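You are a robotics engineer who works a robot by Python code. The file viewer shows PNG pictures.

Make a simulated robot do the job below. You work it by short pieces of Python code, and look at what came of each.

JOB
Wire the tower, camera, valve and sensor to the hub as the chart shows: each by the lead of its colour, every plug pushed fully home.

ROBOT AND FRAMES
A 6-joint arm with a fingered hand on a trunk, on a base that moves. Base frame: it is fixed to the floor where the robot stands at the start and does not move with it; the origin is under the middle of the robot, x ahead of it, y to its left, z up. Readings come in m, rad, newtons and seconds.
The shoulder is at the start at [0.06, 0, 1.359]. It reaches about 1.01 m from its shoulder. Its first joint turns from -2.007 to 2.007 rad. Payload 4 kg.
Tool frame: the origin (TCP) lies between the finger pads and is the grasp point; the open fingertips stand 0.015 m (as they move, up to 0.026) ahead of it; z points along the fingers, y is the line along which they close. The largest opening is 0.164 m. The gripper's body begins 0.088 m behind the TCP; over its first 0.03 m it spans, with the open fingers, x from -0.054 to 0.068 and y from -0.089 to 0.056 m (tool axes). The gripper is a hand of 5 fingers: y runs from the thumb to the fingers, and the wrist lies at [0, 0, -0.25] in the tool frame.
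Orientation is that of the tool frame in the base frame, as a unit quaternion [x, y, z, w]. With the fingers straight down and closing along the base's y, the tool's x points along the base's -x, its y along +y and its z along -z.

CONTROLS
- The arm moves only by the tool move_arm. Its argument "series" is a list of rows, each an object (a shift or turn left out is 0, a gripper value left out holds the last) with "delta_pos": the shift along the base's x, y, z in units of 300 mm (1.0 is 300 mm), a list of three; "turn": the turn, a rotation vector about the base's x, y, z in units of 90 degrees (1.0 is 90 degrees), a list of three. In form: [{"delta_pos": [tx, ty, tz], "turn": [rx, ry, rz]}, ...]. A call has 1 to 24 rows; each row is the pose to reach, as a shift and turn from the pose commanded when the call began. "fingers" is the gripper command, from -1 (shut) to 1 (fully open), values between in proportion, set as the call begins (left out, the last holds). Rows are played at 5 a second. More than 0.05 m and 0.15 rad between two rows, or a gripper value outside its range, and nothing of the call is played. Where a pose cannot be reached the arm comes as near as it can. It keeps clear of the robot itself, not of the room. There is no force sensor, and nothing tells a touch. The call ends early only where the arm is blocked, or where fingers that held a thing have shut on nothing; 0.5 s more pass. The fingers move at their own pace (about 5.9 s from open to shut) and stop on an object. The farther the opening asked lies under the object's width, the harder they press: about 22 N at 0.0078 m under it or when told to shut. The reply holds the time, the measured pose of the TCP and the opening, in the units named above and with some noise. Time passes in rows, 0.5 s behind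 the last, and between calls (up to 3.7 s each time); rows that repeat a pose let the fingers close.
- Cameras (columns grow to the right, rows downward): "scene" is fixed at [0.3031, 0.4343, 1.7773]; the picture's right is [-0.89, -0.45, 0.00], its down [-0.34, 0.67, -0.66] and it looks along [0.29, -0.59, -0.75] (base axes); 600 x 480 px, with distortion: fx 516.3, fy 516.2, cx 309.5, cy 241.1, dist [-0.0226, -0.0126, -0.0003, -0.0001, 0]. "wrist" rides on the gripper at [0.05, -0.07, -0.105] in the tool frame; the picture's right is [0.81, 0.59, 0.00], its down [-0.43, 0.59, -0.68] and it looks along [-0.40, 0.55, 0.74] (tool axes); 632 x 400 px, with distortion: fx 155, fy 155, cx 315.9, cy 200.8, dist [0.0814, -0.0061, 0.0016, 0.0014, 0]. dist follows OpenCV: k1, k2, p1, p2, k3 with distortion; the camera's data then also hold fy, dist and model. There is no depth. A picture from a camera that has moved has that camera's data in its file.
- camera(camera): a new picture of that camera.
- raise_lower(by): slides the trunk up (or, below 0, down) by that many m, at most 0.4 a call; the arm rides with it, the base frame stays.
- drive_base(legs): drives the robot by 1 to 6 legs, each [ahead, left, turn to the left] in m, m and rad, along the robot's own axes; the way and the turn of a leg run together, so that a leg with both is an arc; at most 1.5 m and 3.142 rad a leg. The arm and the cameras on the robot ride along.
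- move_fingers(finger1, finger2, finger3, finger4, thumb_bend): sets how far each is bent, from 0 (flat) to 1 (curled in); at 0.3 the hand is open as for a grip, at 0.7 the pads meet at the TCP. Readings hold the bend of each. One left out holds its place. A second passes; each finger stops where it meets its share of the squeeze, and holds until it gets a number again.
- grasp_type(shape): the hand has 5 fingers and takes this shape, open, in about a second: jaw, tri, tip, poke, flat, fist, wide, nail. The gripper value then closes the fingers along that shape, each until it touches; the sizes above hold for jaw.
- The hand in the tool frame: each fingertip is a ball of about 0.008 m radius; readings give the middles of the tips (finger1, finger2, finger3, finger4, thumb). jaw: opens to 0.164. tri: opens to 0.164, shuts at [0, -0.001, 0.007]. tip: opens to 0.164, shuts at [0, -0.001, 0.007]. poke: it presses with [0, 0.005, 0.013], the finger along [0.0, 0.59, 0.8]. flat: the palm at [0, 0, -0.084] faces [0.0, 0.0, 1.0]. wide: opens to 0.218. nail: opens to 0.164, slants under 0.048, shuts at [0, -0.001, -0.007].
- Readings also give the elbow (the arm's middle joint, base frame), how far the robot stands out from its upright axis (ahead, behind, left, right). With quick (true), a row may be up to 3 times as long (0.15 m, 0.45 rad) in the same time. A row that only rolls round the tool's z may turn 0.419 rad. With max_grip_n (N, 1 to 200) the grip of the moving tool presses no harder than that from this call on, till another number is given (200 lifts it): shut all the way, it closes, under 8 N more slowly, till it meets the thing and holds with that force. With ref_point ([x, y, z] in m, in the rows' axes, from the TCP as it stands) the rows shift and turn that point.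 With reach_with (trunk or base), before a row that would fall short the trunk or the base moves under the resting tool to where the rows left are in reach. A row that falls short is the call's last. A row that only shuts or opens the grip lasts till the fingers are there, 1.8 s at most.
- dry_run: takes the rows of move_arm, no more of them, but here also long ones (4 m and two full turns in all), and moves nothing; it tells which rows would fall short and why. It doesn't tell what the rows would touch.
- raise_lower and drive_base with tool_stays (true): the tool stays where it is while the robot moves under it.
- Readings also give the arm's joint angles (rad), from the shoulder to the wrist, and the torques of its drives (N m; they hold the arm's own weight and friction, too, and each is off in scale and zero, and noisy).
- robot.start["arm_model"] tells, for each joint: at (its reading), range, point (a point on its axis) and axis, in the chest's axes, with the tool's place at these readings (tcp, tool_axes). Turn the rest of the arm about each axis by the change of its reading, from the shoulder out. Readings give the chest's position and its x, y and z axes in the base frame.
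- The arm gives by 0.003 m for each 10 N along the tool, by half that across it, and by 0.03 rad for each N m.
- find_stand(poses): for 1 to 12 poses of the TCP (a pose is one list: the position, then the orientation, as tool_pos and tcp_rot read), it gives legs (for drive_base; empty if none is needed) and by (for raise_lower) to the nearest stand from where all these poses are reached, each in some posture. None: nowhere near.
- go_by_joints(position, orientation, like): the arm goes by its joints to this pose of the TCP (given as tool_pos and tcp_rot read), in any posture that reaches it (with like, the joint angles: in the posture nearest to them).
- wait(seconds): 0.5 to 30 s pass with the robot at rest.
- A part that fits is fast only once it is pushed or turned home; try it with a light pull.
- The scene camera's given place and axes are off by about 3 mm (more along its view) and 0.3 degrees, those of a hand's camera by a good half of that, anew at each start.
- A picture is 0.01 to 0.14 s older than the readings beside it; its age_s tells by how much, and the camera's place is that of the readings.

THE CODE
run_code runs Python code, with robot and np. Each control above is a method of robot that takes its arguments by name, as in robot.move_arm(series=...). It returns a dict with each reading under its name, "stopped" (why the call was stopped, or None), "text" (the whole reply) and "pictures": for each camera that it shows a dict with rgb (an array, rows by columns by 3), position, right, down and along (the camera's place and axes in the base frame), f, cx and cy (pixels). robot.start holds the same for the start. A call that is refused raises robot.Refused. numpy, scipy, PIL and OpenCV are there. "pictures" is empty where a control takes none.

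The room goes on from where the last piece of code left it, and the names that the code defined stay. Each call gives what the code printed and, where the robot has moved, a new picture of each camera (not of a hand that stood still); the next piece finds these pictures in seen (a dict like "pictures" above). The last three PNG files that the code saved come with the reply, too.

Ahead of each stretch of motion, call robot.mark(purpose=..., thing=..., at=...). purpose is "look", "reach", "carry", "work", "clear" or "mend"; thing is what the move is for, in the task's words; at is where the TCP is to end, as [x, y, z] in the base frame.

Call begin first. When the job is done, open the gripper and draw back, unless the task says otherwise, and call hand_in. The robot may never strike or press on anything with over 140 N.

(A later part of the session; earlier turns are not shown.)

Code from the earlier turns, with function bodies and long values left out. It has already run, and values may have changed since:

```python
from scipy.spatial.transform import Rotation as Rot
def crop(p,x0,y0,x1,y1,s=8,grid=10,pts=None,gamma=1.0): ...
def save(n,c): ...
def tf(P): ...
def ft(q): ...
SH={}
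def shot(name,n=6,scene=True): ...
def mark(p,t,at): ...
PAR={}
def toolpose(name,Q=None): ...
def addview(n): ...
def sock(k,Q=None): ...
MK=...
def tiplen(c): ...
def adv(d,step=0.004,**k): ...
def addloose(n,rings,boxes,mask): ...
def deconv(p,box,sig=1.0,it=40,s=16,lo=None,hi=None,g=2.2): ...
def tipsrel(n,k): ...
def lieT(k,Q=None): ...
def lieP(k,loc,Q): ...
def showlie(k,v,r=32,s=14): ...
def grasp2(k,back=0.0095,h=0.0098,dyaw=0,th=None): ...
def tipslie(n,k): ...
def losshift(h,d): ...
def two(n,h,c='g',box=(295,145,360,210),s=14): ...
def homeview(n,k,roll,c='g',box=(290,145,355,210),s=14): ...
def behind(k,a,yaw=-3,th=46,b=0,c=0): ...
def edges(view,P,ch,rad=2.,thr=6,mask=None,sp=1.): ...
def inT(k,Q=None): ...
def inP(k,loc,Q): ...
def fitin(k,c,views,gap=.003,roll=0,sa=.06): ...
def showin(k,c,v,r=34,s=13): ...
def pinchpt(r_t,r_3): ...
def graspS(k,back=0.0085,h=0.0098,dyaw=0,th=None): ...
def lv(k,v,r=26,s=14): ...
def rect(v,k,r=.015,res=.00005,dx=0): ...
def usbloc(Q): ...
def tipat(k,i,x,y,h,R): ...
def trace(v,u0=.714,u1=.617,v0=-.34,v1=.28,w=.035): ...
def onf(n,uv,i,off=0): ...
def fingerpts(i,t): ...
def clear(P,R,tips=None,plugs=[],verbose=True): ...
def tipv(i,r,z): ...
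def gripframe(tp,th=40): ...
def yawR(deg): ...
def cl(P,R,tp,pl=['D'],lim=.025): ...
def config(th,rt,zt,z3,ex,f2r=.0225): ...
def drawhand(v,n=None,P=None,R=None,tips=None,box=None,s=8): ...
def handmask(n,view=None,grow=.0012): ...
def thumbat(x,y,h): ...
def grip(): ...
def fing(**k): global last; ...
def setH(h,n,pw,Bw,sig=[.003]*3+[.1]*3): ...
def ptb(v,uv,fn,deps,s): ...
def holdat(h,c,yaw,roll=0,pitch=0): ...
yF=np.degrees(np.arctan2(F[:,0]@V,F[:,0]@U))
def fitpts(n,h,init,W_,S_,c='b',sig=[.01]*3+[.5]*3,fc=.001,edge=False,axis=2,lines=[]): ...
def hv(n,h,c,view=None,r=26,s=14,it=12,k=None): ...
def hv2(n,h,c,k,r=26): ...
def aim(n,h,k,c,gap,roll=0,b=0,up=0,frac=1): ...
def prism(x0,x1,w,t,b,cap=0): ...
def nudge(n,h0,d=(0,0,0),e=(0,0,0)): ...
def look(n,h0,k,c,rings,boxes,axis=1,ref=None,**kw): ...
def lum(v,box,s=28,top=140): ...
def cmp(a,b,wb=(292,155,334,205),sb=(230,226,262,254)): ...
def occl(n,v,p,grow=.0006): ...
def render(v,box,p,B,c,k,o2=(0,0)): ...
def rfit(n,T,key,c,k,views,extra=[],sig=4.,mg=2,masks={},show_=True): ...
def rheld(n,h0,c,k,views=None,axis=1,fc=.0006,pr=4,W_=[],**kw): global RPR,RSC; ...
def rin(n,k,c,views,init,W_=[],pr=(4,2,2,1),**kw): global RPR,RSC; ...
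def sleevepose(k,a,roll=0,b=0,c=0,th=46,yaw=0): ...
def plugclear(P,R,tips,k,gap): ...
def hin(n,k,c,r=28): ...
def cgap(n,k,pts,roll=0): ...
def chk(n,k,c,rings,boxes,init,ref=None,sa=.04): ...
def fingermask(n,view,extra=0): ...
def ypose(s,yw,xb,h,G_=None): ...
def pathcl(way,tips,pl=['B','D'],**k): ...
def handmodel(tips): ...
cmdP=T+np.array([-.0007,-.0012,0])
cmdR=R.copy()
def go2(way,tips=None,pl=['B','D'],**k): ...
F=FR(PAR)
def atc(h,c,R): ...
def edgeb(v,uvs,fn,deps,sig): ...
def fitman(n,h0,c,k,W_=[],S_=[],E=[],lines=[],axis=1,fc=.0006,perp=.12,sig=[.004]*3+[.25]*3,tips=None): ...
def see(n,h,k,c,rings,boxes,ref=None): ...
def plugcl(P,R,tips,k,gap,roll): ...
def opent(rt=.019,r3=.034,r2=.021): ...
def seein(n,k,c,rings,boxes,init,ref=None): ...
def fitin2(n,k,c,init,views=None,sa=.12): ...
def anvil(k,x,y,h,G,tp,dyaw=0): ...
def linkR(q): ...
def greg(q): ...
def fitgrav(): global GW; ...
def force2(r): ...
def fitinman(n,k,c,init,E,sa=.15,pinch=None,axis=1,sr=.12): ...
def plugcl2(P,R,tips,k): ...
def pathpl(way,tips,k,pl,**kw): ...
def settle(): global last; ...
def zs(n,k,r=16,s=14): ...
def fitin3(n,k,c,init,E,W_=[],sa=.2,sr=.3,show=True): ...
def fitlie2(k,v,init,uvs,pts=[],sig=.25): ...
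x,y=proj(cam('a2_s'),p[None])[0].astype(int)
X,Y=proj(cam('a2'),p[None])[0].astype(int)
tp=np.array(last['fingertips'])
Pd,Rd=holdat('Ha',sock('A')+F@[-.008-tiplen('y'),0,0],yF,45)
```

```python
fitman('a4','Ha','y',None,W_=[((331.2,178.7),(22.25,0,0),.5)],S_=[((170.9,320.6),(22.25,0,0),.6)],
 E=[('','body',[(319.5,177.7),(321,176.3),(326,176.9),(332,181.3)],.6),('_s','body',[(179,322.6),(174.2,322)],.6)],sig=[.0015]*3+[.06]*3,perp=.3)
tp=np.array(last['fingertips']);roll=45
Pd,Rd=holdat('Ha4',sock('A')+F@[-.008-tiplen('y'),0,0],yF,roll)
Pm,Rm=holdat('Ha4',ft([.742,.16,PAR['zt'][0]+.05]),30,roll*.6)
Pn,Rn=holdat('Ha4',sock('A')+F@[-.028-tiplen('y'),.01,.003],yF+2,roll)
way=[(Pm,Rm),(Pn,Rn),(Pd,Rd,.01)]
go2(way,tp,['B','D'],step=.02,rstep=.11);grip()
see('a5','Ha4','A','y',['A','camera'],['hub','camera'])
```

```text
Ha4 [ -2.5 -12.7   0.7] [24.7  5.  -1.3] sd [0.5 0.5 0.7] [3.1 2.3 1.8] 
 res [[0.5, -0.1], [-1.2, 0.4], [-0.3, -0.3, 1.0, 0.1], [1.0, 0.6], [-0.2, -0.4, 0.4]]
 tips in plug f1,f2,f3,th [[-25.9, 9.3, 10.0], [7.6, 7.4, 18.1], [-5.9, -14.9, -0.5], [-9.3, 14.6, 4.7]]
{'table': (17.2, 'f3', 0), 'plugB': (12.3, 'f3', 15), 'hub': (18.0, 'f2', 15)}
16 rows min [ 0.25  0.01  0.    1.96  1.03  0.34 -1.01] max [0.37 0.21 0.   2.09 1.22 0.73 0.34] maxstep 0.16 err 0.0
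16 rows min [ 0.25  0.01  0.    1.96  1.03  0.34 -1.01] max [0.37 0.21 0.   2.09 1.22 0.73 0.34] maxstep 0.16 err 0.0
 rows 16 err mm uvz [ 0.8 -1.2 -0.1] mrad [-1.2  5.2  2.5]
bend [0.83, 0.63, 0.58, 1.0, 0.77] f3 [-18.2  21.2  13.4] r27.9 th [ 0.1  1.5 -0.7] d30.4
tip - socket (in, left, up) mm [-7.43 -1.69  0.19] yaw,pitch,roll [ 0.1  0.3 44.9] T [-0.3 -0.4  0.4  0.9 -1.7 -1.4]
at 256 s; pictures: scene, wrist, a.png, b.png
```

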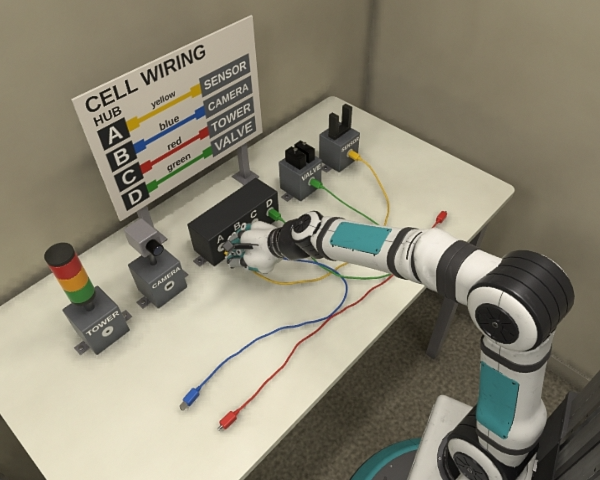

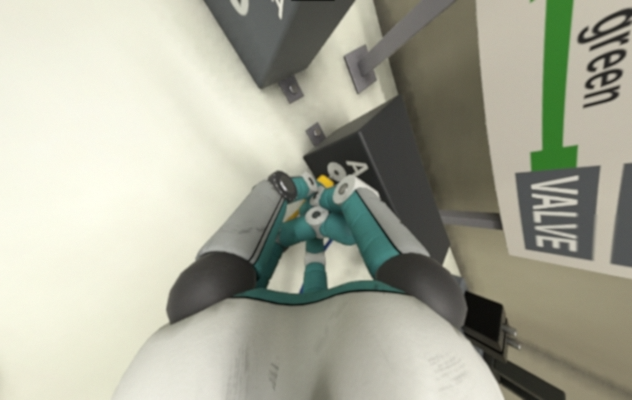

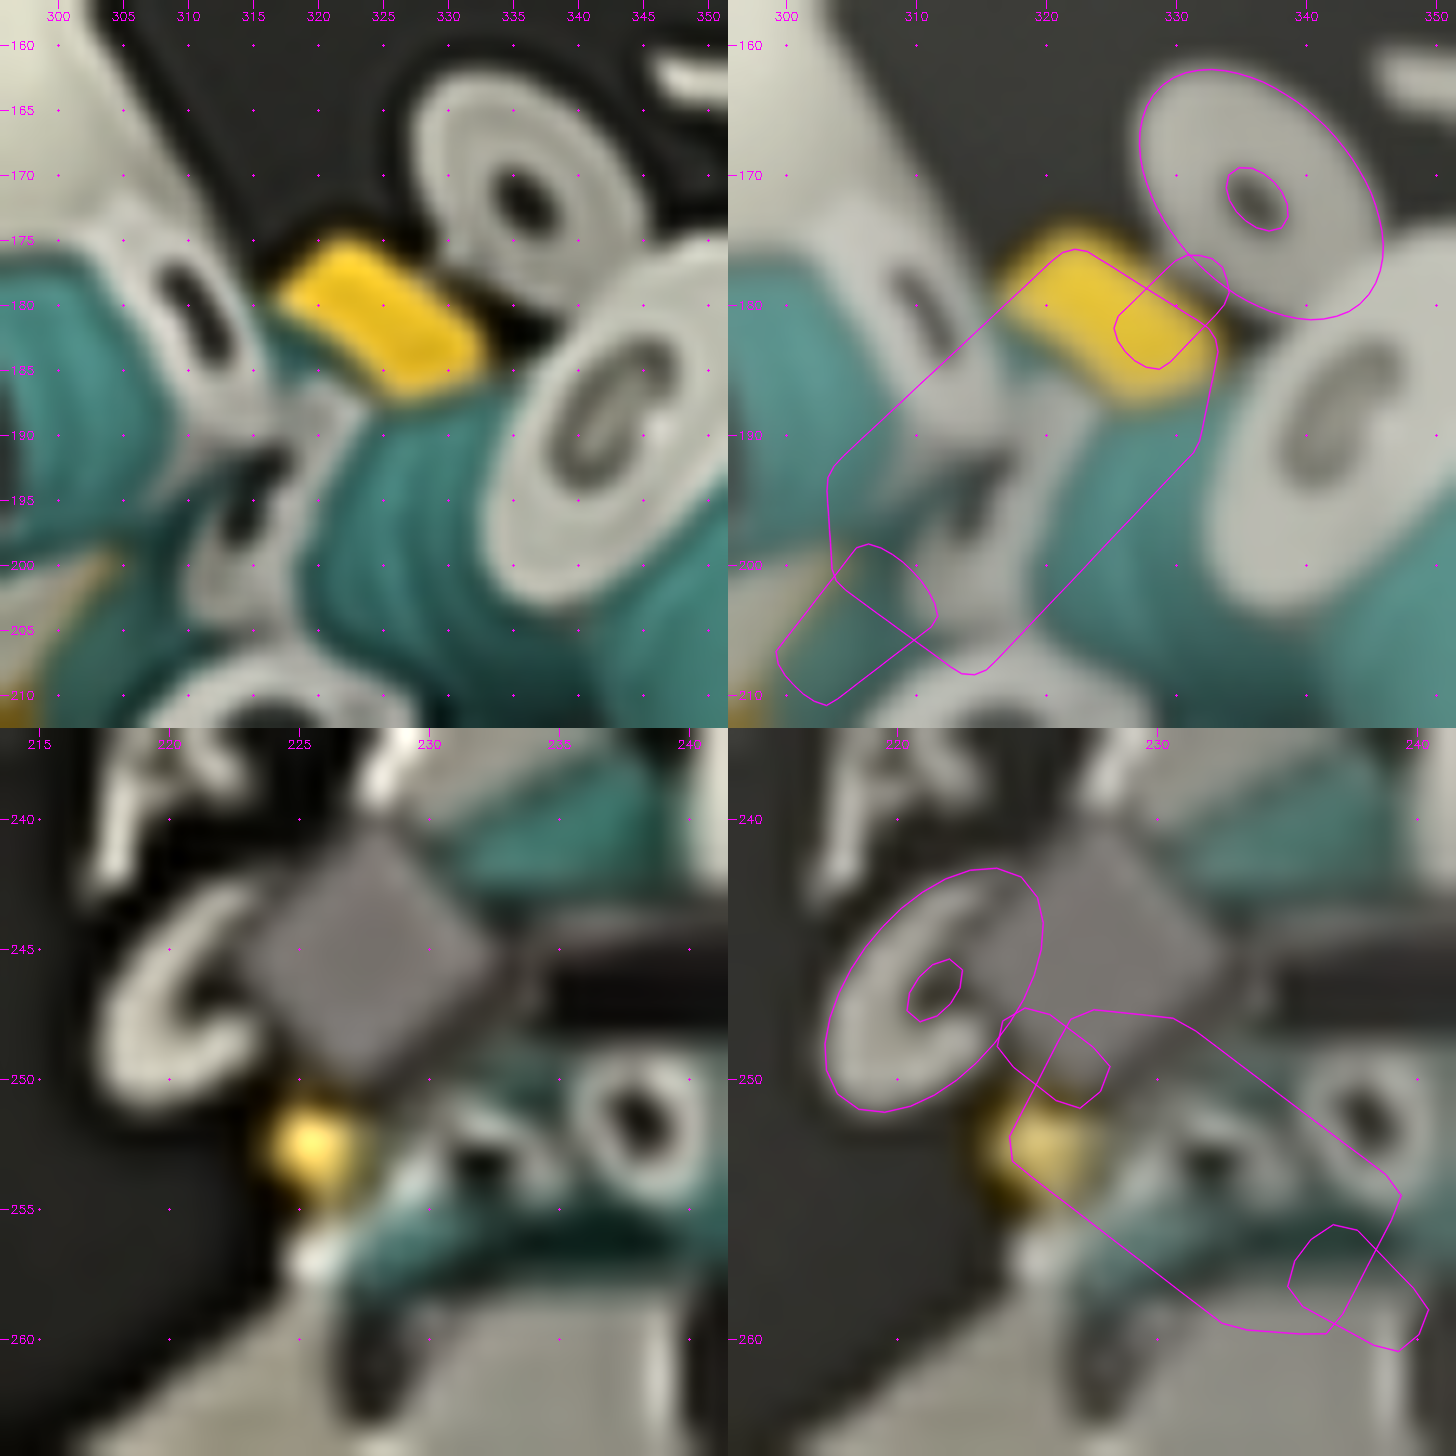

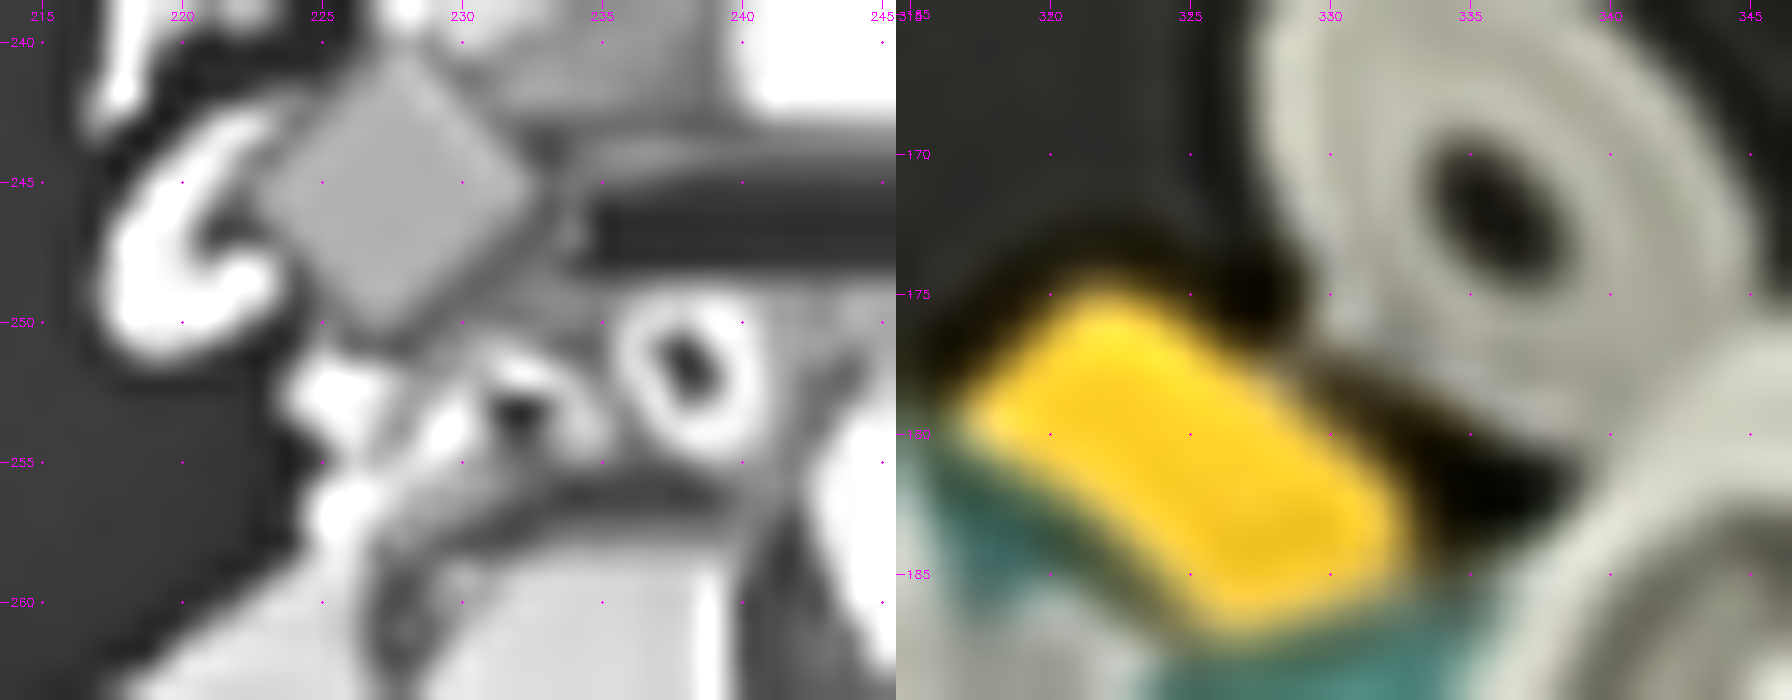

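```python
fitman('a5','Ha4','y','A',W_=[((331.0,177.9),(22.25,0,0),.9)],
 E=[('','body',[(318.0,178.3),(320.3,175.9),(324.8,176.1),(331.2,181.0),(332.6,184)],.5),('_s','body',[(223.9,253),(225.2,254.7)],.7)],sig=[.001]*3+[.06]*3,perp=.3)
P1,R1=aim('a5','Ha5','A','y',.0028,54)
print(cl(P1,R1,tp,['B','D']),tf(P1-cmdP)*1e3)
tps=opent(.0095,.0095,.021)
for ro in(10,20,30):
    for a in(-50,-36):
        Ps_,Rs_=sleevepose('A',a,ro);print(ro,a,cl(Ps_,Rs_,tps,['B','D']),cl(Ps_,Rs_,opent(),['B','D']))
```

```text
Ha5 [ -2.4 -12.3   0.2] [25.8  4.6 -0.5] sd [0.5 0.5 0.6] [3.  2.5 2.3] 
 res [[0.2, 0.1], [-0.3, -0.0, 0.7, -0.5, -0.2], [0.2, 0.7], [-0.1, -0.4, 0.4]]
 tips in plug f1,f2,f3,th [[-26.2, 8.2, 9.8], [7.6, 7.5, 18.5], [-6.3, -14.9, 0.3], [-9.6, 14.8, 5.7]]
tip - socket (in, left, up) mm [-7.3  -0.95  0.19] yaw,pitch,roll [ 0.8 -0.4 45.9] T [-0.3 -0.4  0.4  0.9 -1.7 -1.4]
{'hub': (13.4, 'f2'), 'plugB': (11.6, 'f3')} [ 4.69121018 -0.7041928   1.00448669]
10 -50 {'plugB': (16.1, 'f2')} {'plugB': (11.1, 'f3')}
10 -36 {'hub': (14.4, 'f2'), 'plugB': (10.2, 'f3')} {'hub': (14.4, 'f2'), 'plugB': (0.3, 'f3')}
20 -50 {'plugB': (9.8, 'f2')} {'table': (20.9, 'f3'), 'plugB': (9.8, 'f2')}
20 -36 {'hub': (14.4, 'f2'), 'plugB': (9.8, 'f2')} {'table': (20.9, 'f3'), 'hub': (14.4, 'f2'), 'plugB': (3.2, 'f3')}
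30 -50 {'plugB': (3.0, 'f2')} {'table': (13.1, 'f3'), 'plugB': (3.0, 'f2')}
30 -36 {'hub': (14.4, 'f2'), 'plugB': (3.0, 'f2')} {'table': (13.1, 'f3'), 'hub': (14.4, 'f2'), 'plugB': (3.0, 'f2')}
at 256 s; pictures: none, as the robot has not moved
```

```python
P1,R1=aim('a5','Ha5','A','y',.0022,48)
go2([(P1,R1)],step=.003);grip()
see('a6','Ha5','A','y',['A','camera'],['hub','camera']);print(force2(last))
```

```text
2 rows min [0.37 0.1  0.   2.01 1.15 0.34 0.35] max [0.37 0.11 0.   2.02 1.16 0.35 0.36] maxstep 0.01 err 0.0
 rows 2 err mm uvz [ 1.2 -2.  -0.1] mrad [-5.8  0.8 -4.7]
bend [0.83, 0.63, 0.58, 1.0, 0.77] f3 [-18.2  21.2  13.4] r27.9 th [-0.4  1.4 -1.1] d30.3
tip - socket (in, left, up) mm [-1.57 -0.43 -0.14] yaw,pitch,roll [-0.2 -0.4 48. ] T [-0.  -0.   0.1  0.4 -1.6 -0.8]
[-2.  -0.8  0.8]
at 257 s; pictures: scene, wrist, a.png, b.png
```

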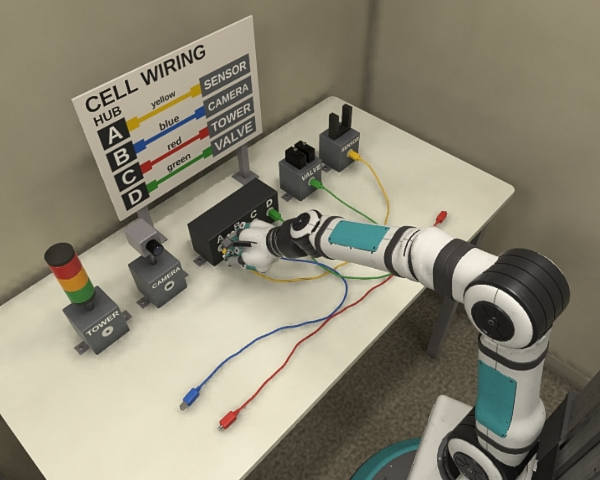

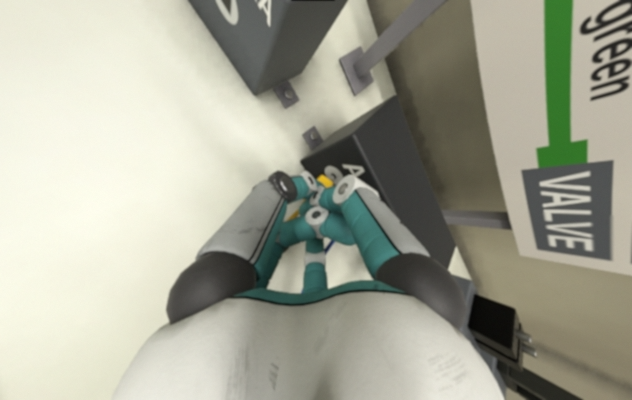

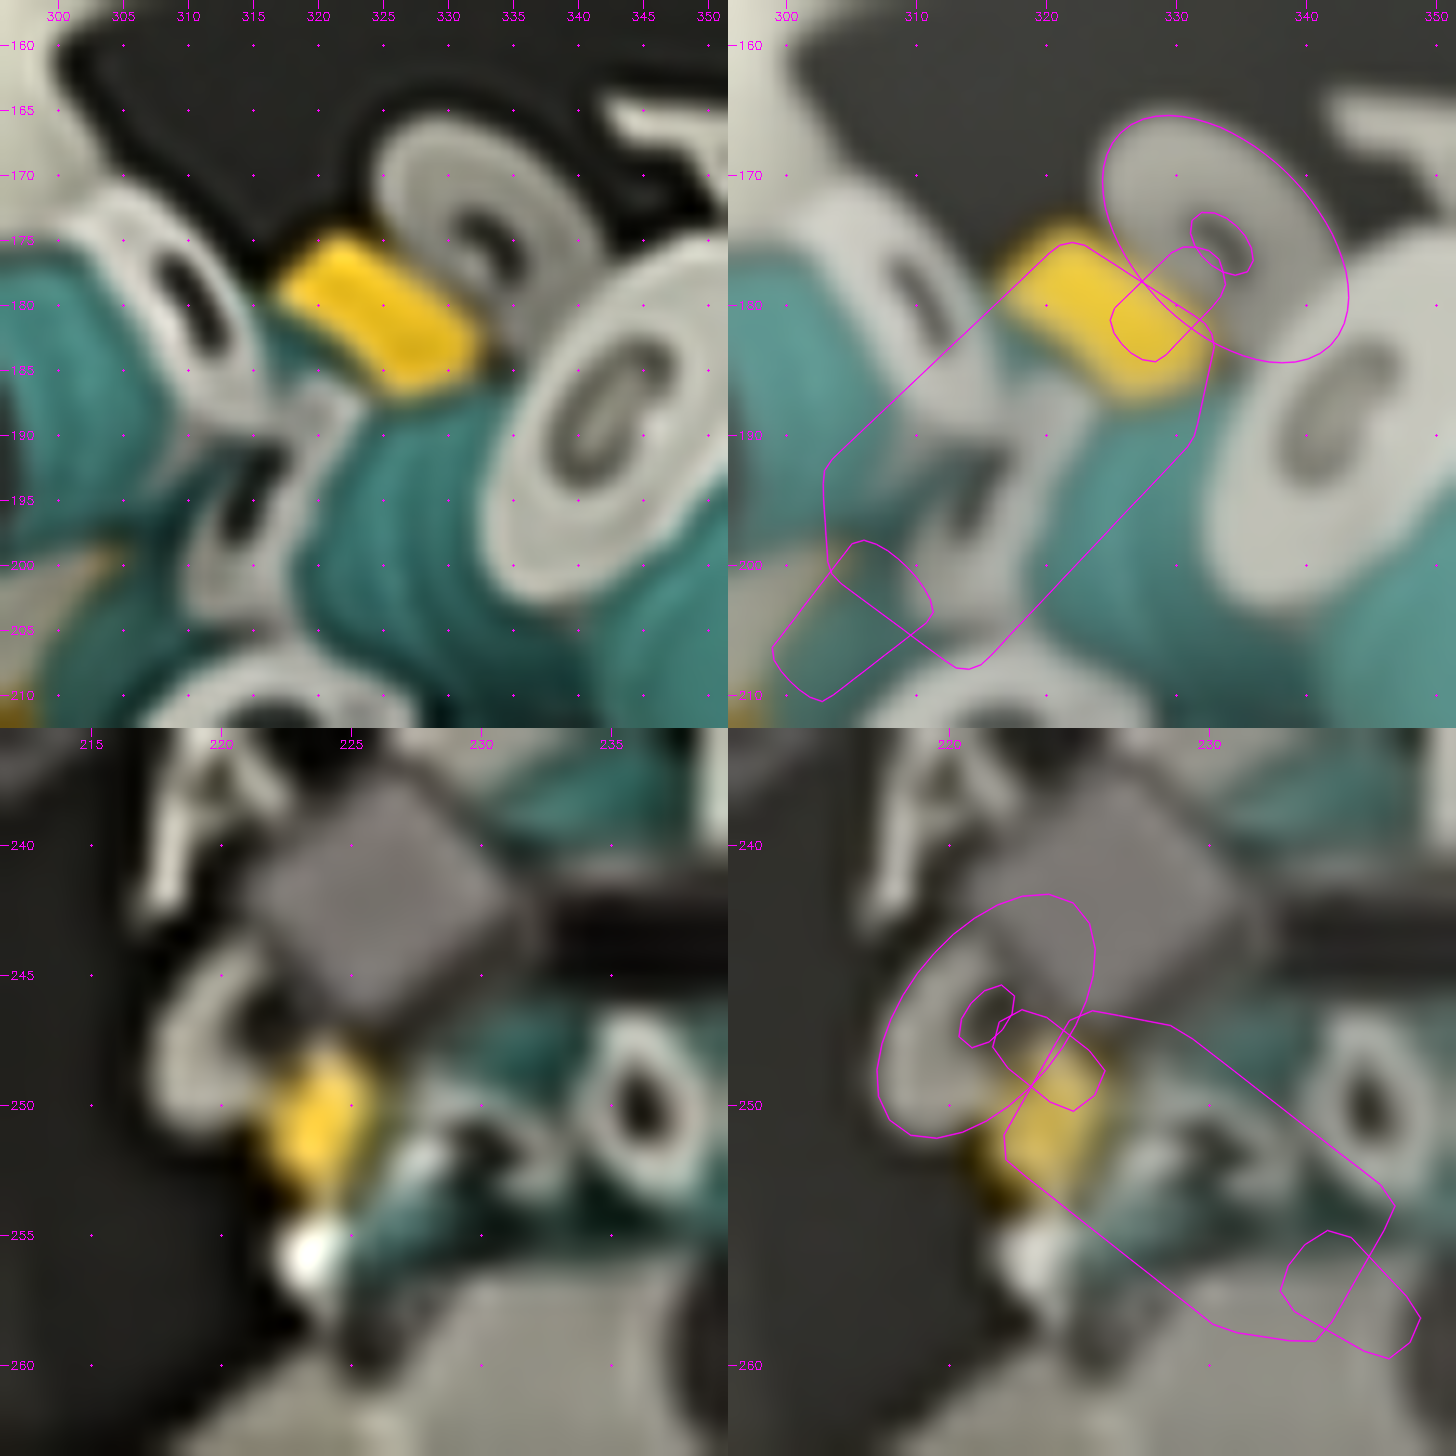

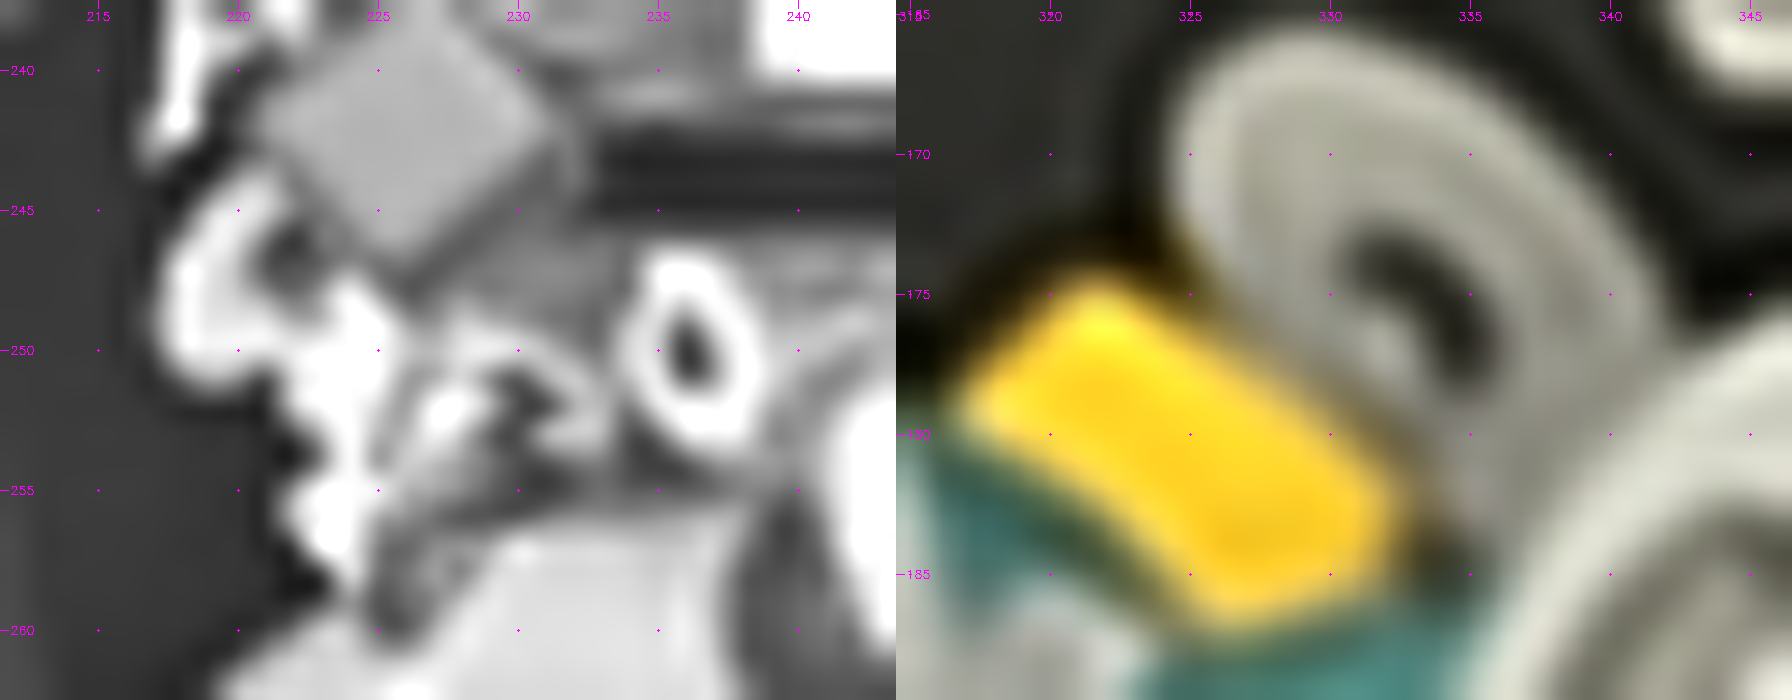

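```python
mark('work','push yellow plug into hub socket A',cmdP+F@[.005,0,0])
adv([.0048,.0002,.0001],step=.002,quiet=True);grip()
see('a7','Ha5','A','y',['A','camera'],['hub','camera'],'a6');print(force2(last))
```

```text
rows 3 err mm uvz [-0.6 -1.9 -0.4] mrad [-5.8  0.8 -4.7]
bend [0.83, 0.63, 0.58, 1.0, 0.76] f3 [-19.1  21.4  12.4] r28.7 th [-0.2  2.7 -0.6] d29.6
force [ 3.6  0.7 -1.2]
tip - socket (in, left, up) mm [ 1.25 -0.09  0.1 ] yaw,pitch,roll [-0.2 -0.4 47.9] T [-0.1  0.1  0.5  0.8 -2.1 -0.7]
[ 1.1 -0.4 -0.6]
at 257 s; pictures: scene, wrist, a.png, b.png
```

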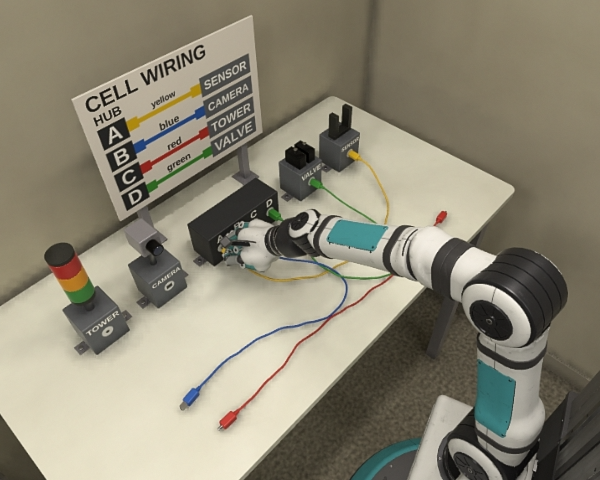

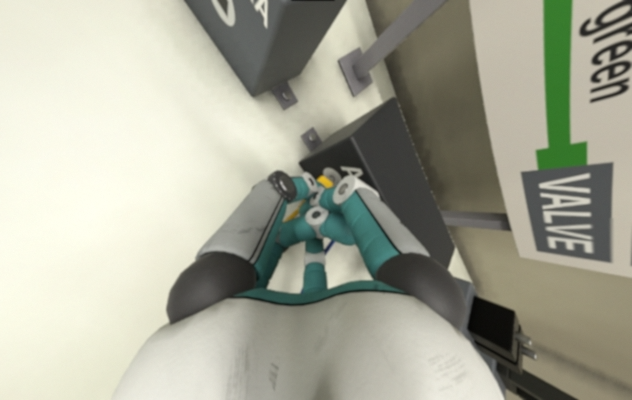

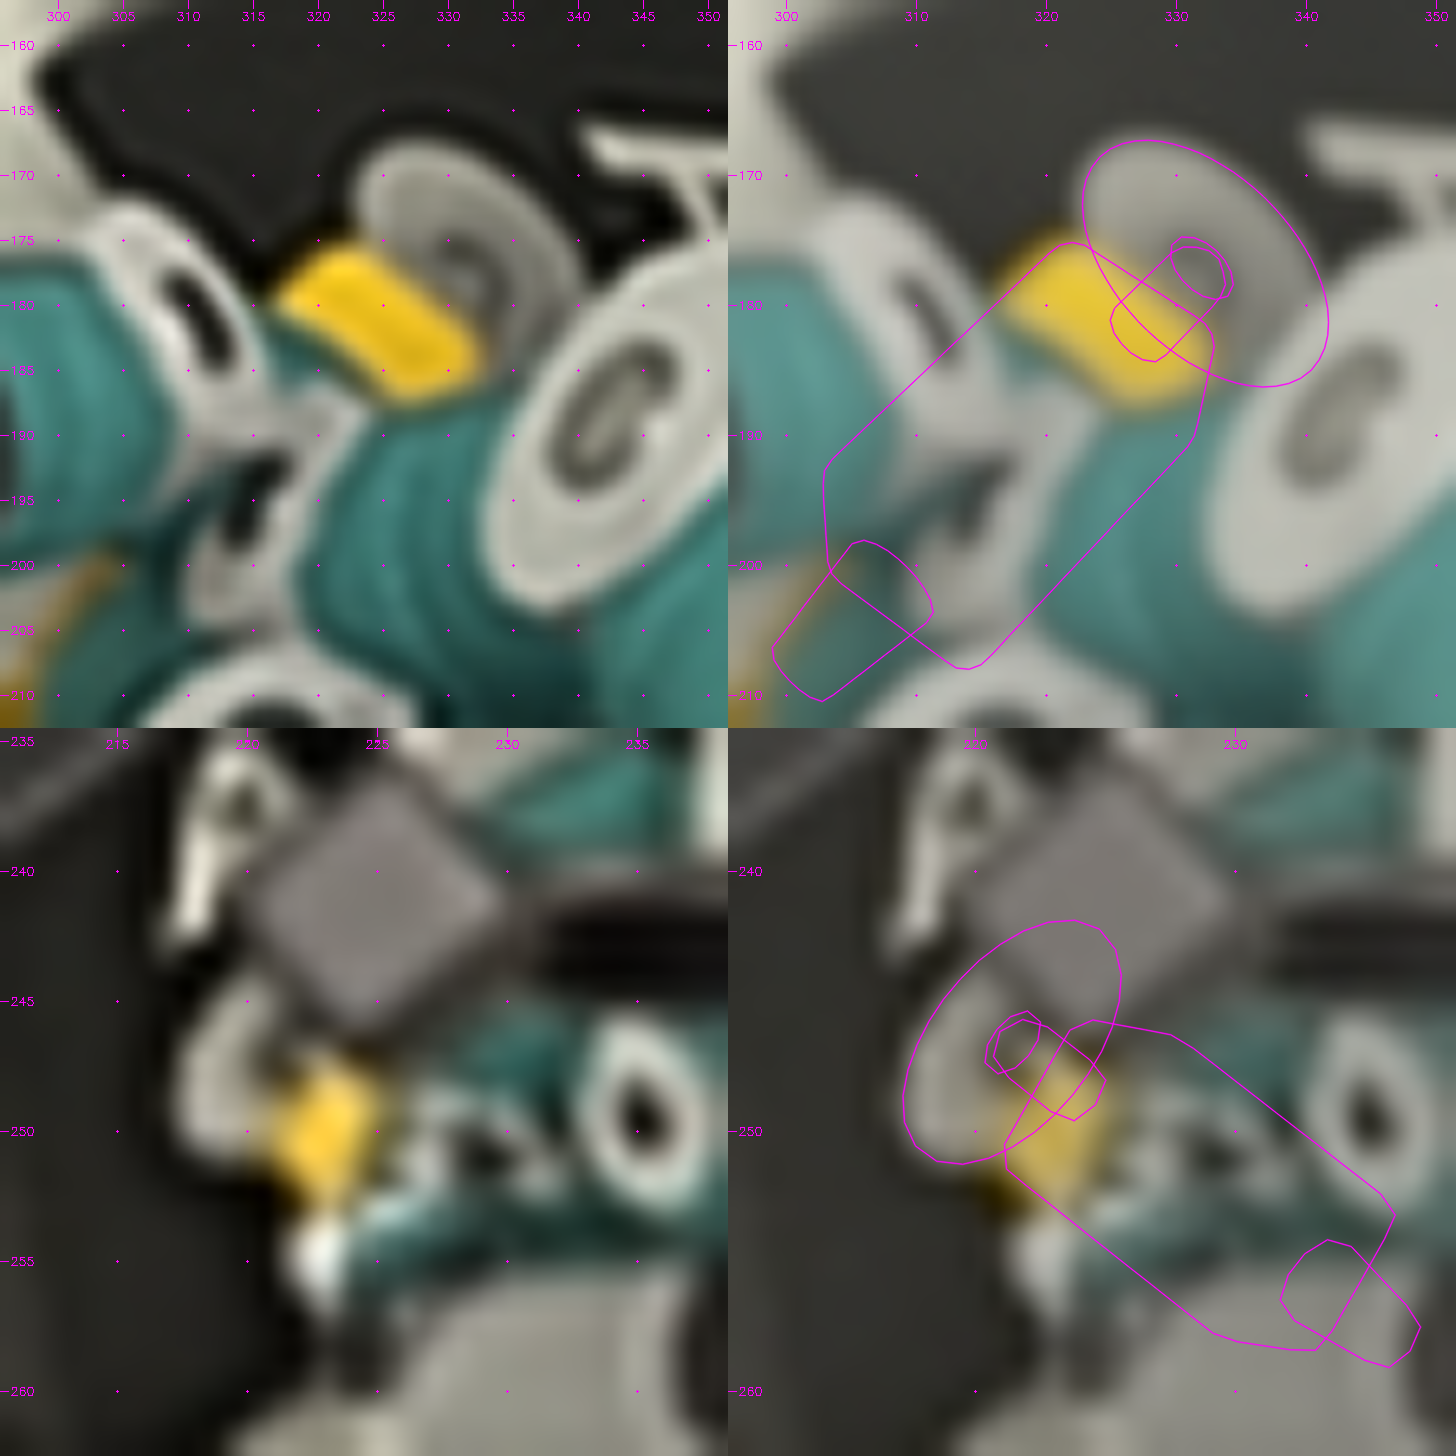

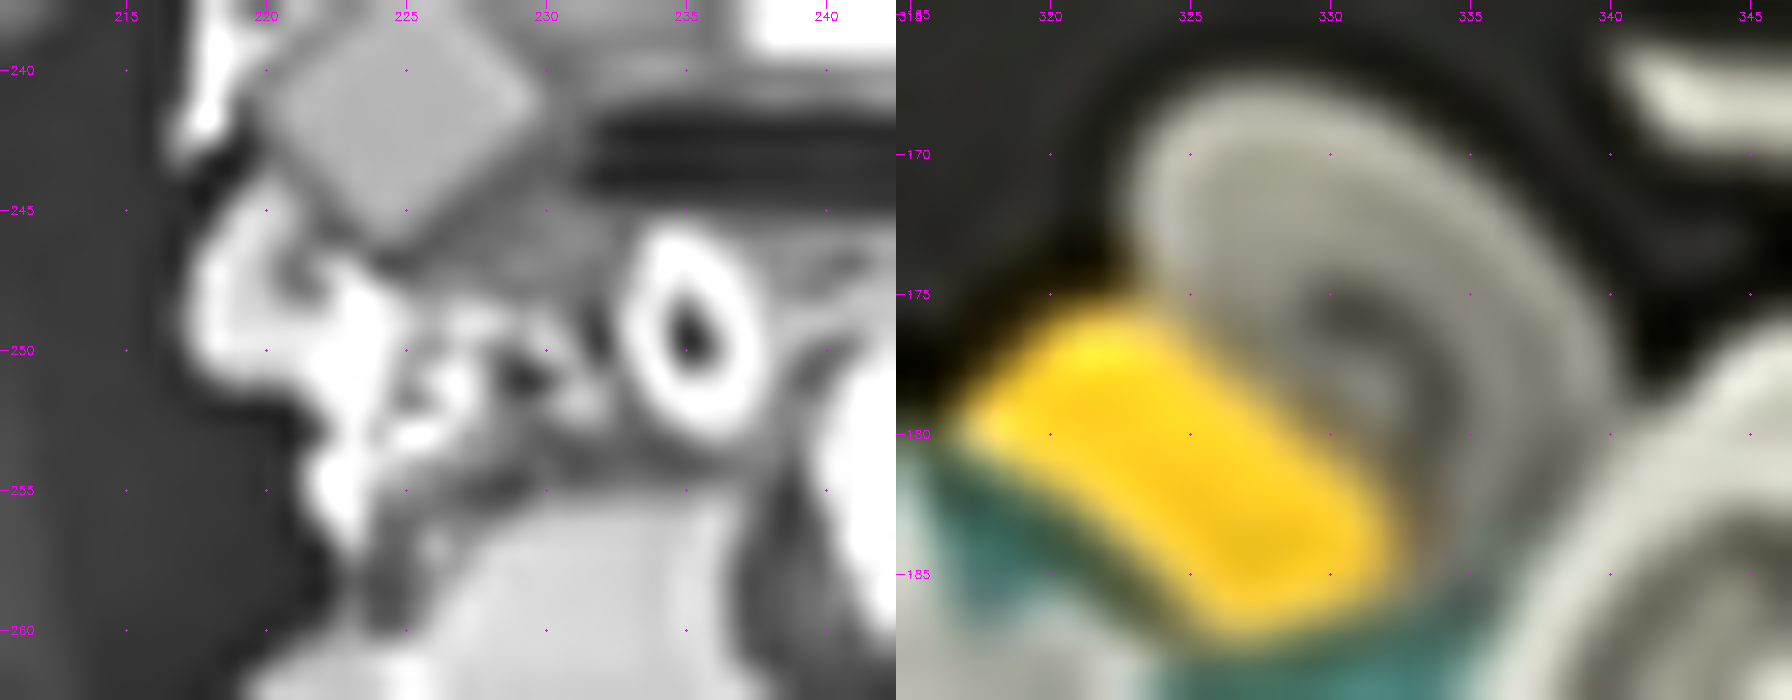

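```python
adv([.0024,0,.0002],step=.0015,quiet=True);grip()
see('a8','Ha5','A','y',['A','camera'],['hub','camera'],'a6');print(force2(last))
save('/tmp/a.png',np.vstack([np.hstack([deconv(SH[n],(312,163,345,192),s=15,it=20,hi=220) for n in('a6','a7','a8')]),np.hstack([crop(SH[n+'_s'],212,238,245,262,15,5) for n in('a6','a7','a8')])]))
```

```text
rows 2 err mm uvz [ 0.9 -1.7  1.7] mrad [-5.8  0.8 -4.7]
bend [0.83, 0.63, 0.58, 1.0, 0.78] f3 [-19.1  20.8  12.7] r28.2 th [-0.2  2.7 -0.6] d29.4
force [ 3.   0.9 -1.1]
tip - socket (in, left, up) mm [4.44 0.3  1.13] yaw,pitch,roll [-0.2 -0.4 47.9] T [-0.8  0.5 -0.8  1.1 -1.7 -1.4]
[ 1.6  0.2 -0.7]
at 259 s; pictures: scene, wrist, b.png, a.png
```

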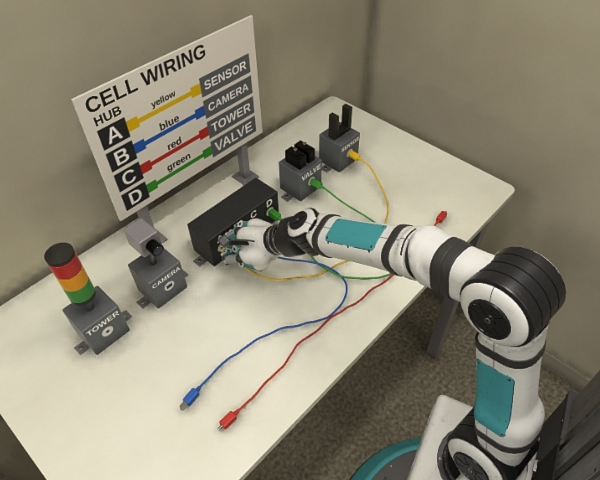

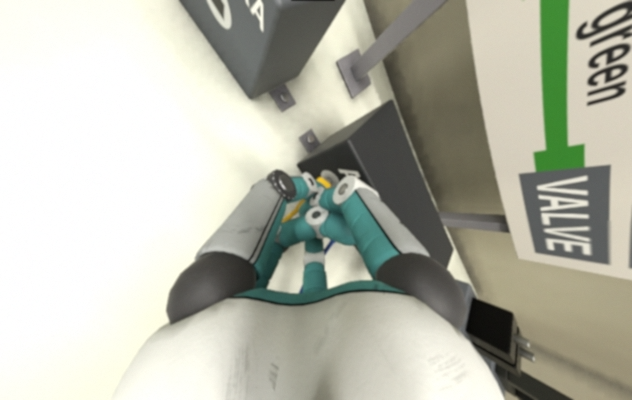

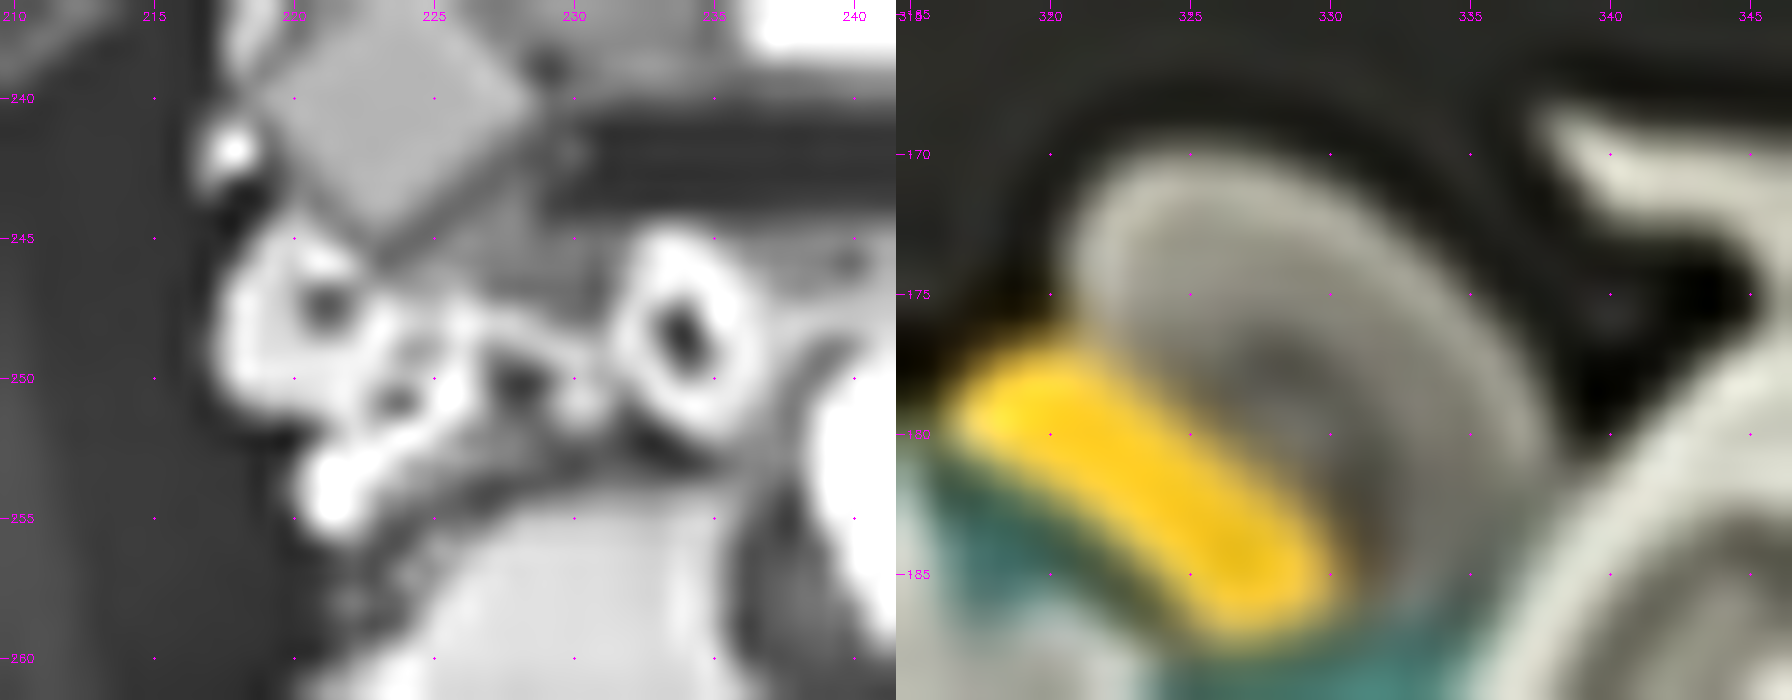

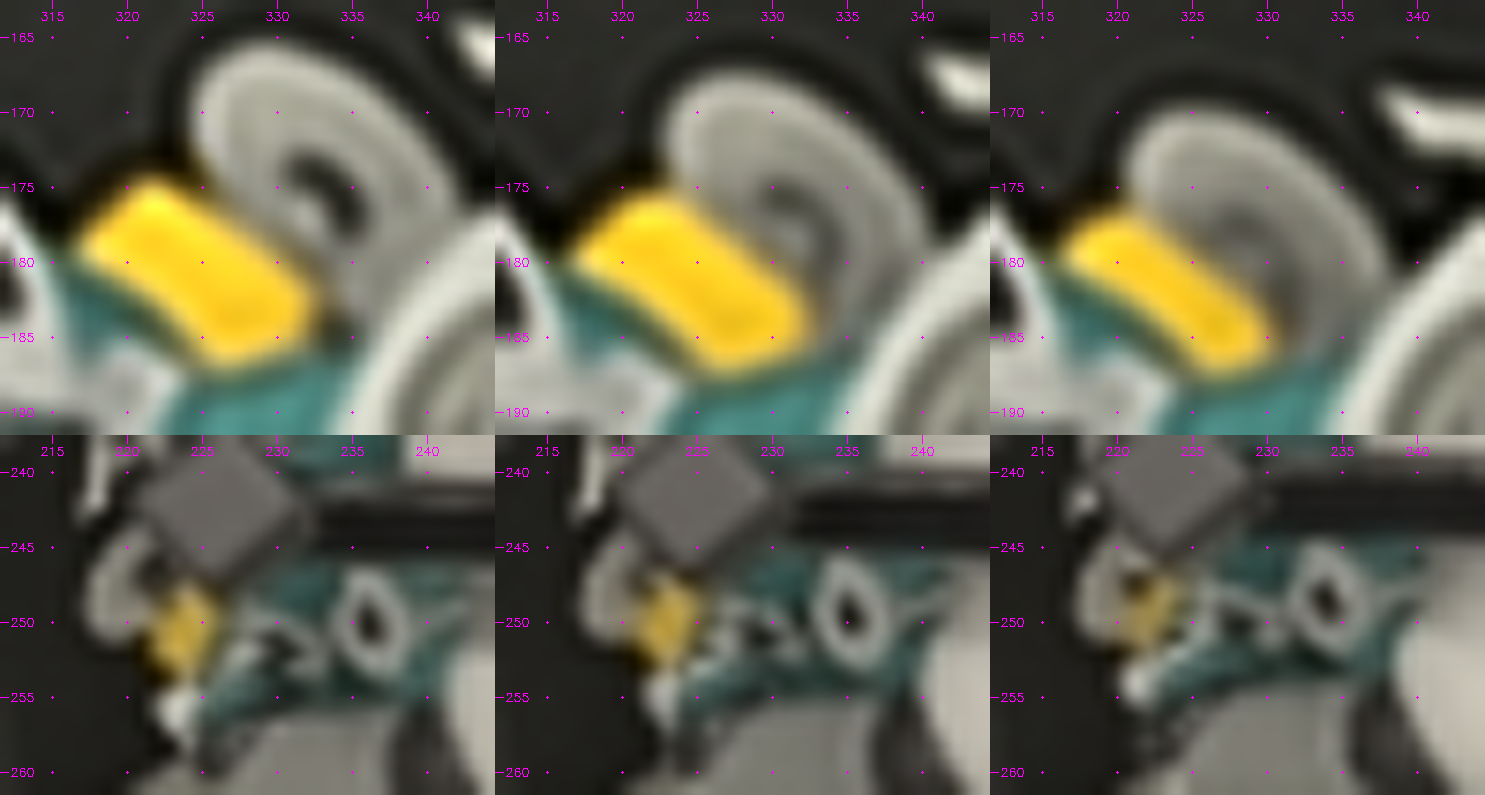

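```python
fitin3('a8','A','y',[9,0,0,48],[('','body',[(317.3,178.2),(318.7,177.0),(322.8,177.8),(326,180.1),(328.7,182.4),(330.3,185.3)],.5)],sa=.05,sr=.08,show=False)
T,R=toolpose('a8')
for r3 in(.032,.034):
    to=opent(.019,r3,.021);print(r3,plugcl2(T-F@[.001,0,0],R,to,'A'),cl(T-F@[.001,0,0],R,to,['B','D']))
print(plugcl2(T,R,np.array(last['fingertips']),'A'))
Ps_,Rs_=sleevepose('A',-50,20,0,-3)
print(tf(Ps_-cmdP)*1e3,np.degrees(Rot.from_matrix(Rs_@cmdR.T).as_rotvec()@F))
pathpl([(Ps_,Rs_)],opent(),'A',['B','D'],step=.005)
```

```text
a8 gap 7.87 +- 0.78 ypr [-1.8 -1.  48.1] [1.7 2.6 3.7] sleeve [-44.8   1.5  -0.8] [-0.03] [[-0.0, -0.1, 0.4, 0.3, -0.4, -0.4]]
 tips in plug [[-23.6, 8.7, 12.1], [10.3, 8.5, 19.4], [-5.0, -14.2, 1.4], [-7.1, 14.4, 7.6]]
0.032 {'f1': 3.5, 'f2': 2.6, 'f3': 0.8, 'f4': 11.2, 'th': 13.5} {'hub': (7.3, 'f2'), 'plugB': (1.6, 'f3')}
0.034 {'f1': 3.5, 'f2': 2.6, 'f3': 2.8, 'f4': 11.2, 'th': 13.5} {'hub': (7.3, 'f2'), 'plugB': (0.9, 'f3')}
{'f1': 2.6, 'f2': 4.0, 'f3': -1.6, 'f4': 10.7, 'th': -1.0}
[-22.71053229 -11.10512168 -10.51473462] [-2.24168097  2.87661086  0.59391458]
0 {'f1': 2.0, 'f2': 0.7, 'f3': 4.1, 'f4': 10.8, 'th': 12.2} {'hub': (8.9, 'f2'), 'plugB': (2.4, 'f3')}
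1 {'f1': 0.8, 'f2': 1.0, 'f3': 7.3, 'f4': 11.7, 'th': 9.1} {'hub': (13.3, 'f2'), 'plugB': (4.9, 'f3')}
2 {'f1': 0.4, 'f2': 1.3, 'f3': 11.2, 'f4': 13.2, 'th': 6.6} {'plugB': (7.7, 'f3')}
3 {'f1': 0.7, 'f2': 1.7, 'f3': 15.7, 'f4': 14.7, 'th': 5.9} {'plugB': (10.5, 'f3')}
4 {'f1': 1.8, 'f2': 2.0, 'f3': 20.6, 'f4': 16.6, 'th': 7.1} {'plugB': (9.0, 'f2')}
5 {'f1': 2.7, 'f2': 2.2, 'f3': 23.1, 'f4': 17.5, 'th': 6.0} {'plugB': (7.6, 'f2')}
6 rows min [0.37 0.09 0.   2.   1.   0.35 0.39] max [0.39 0.12 0.   2.03 1.13 0.37 0.48] maxstep 0.03 err 0.0
at 259 s; pictures: none, as the robot has not moved
```

```python
adv([-.0015,0,-.0012],step=.002,quiet=True)
fing(thumb_bend=.635,finger3=.583)
shot('a9');addloose('a9',['A','camera'],['hub','camera'],handmask('a9')|MK['g39']);hin('a9','A','y');tipsrel('a9','A')
```

```text
rows 1 err mm uvz [ 2.  -0.5  0.5] mrad [-4.1 -1.4  0.5]
t 261.3 None bend [0.82, 0.63, 0.57, 1.0, 0.63] f3 [-20.4  27.5   7.3] r34.2 th [ -0.4 -21.8   7.3] d53.2
a9 tips rel. socket f1,f2,f3,th [[-45.1, 1.7, 12.9], [-14.2, -7.5, 17.8], [-32.5, -16.7, -10.1], [-30.5, 31.4, 12.5]] mid [-31.5   7.4   1.2]
at 262 s; pictures: scene, wrist, a.png
```

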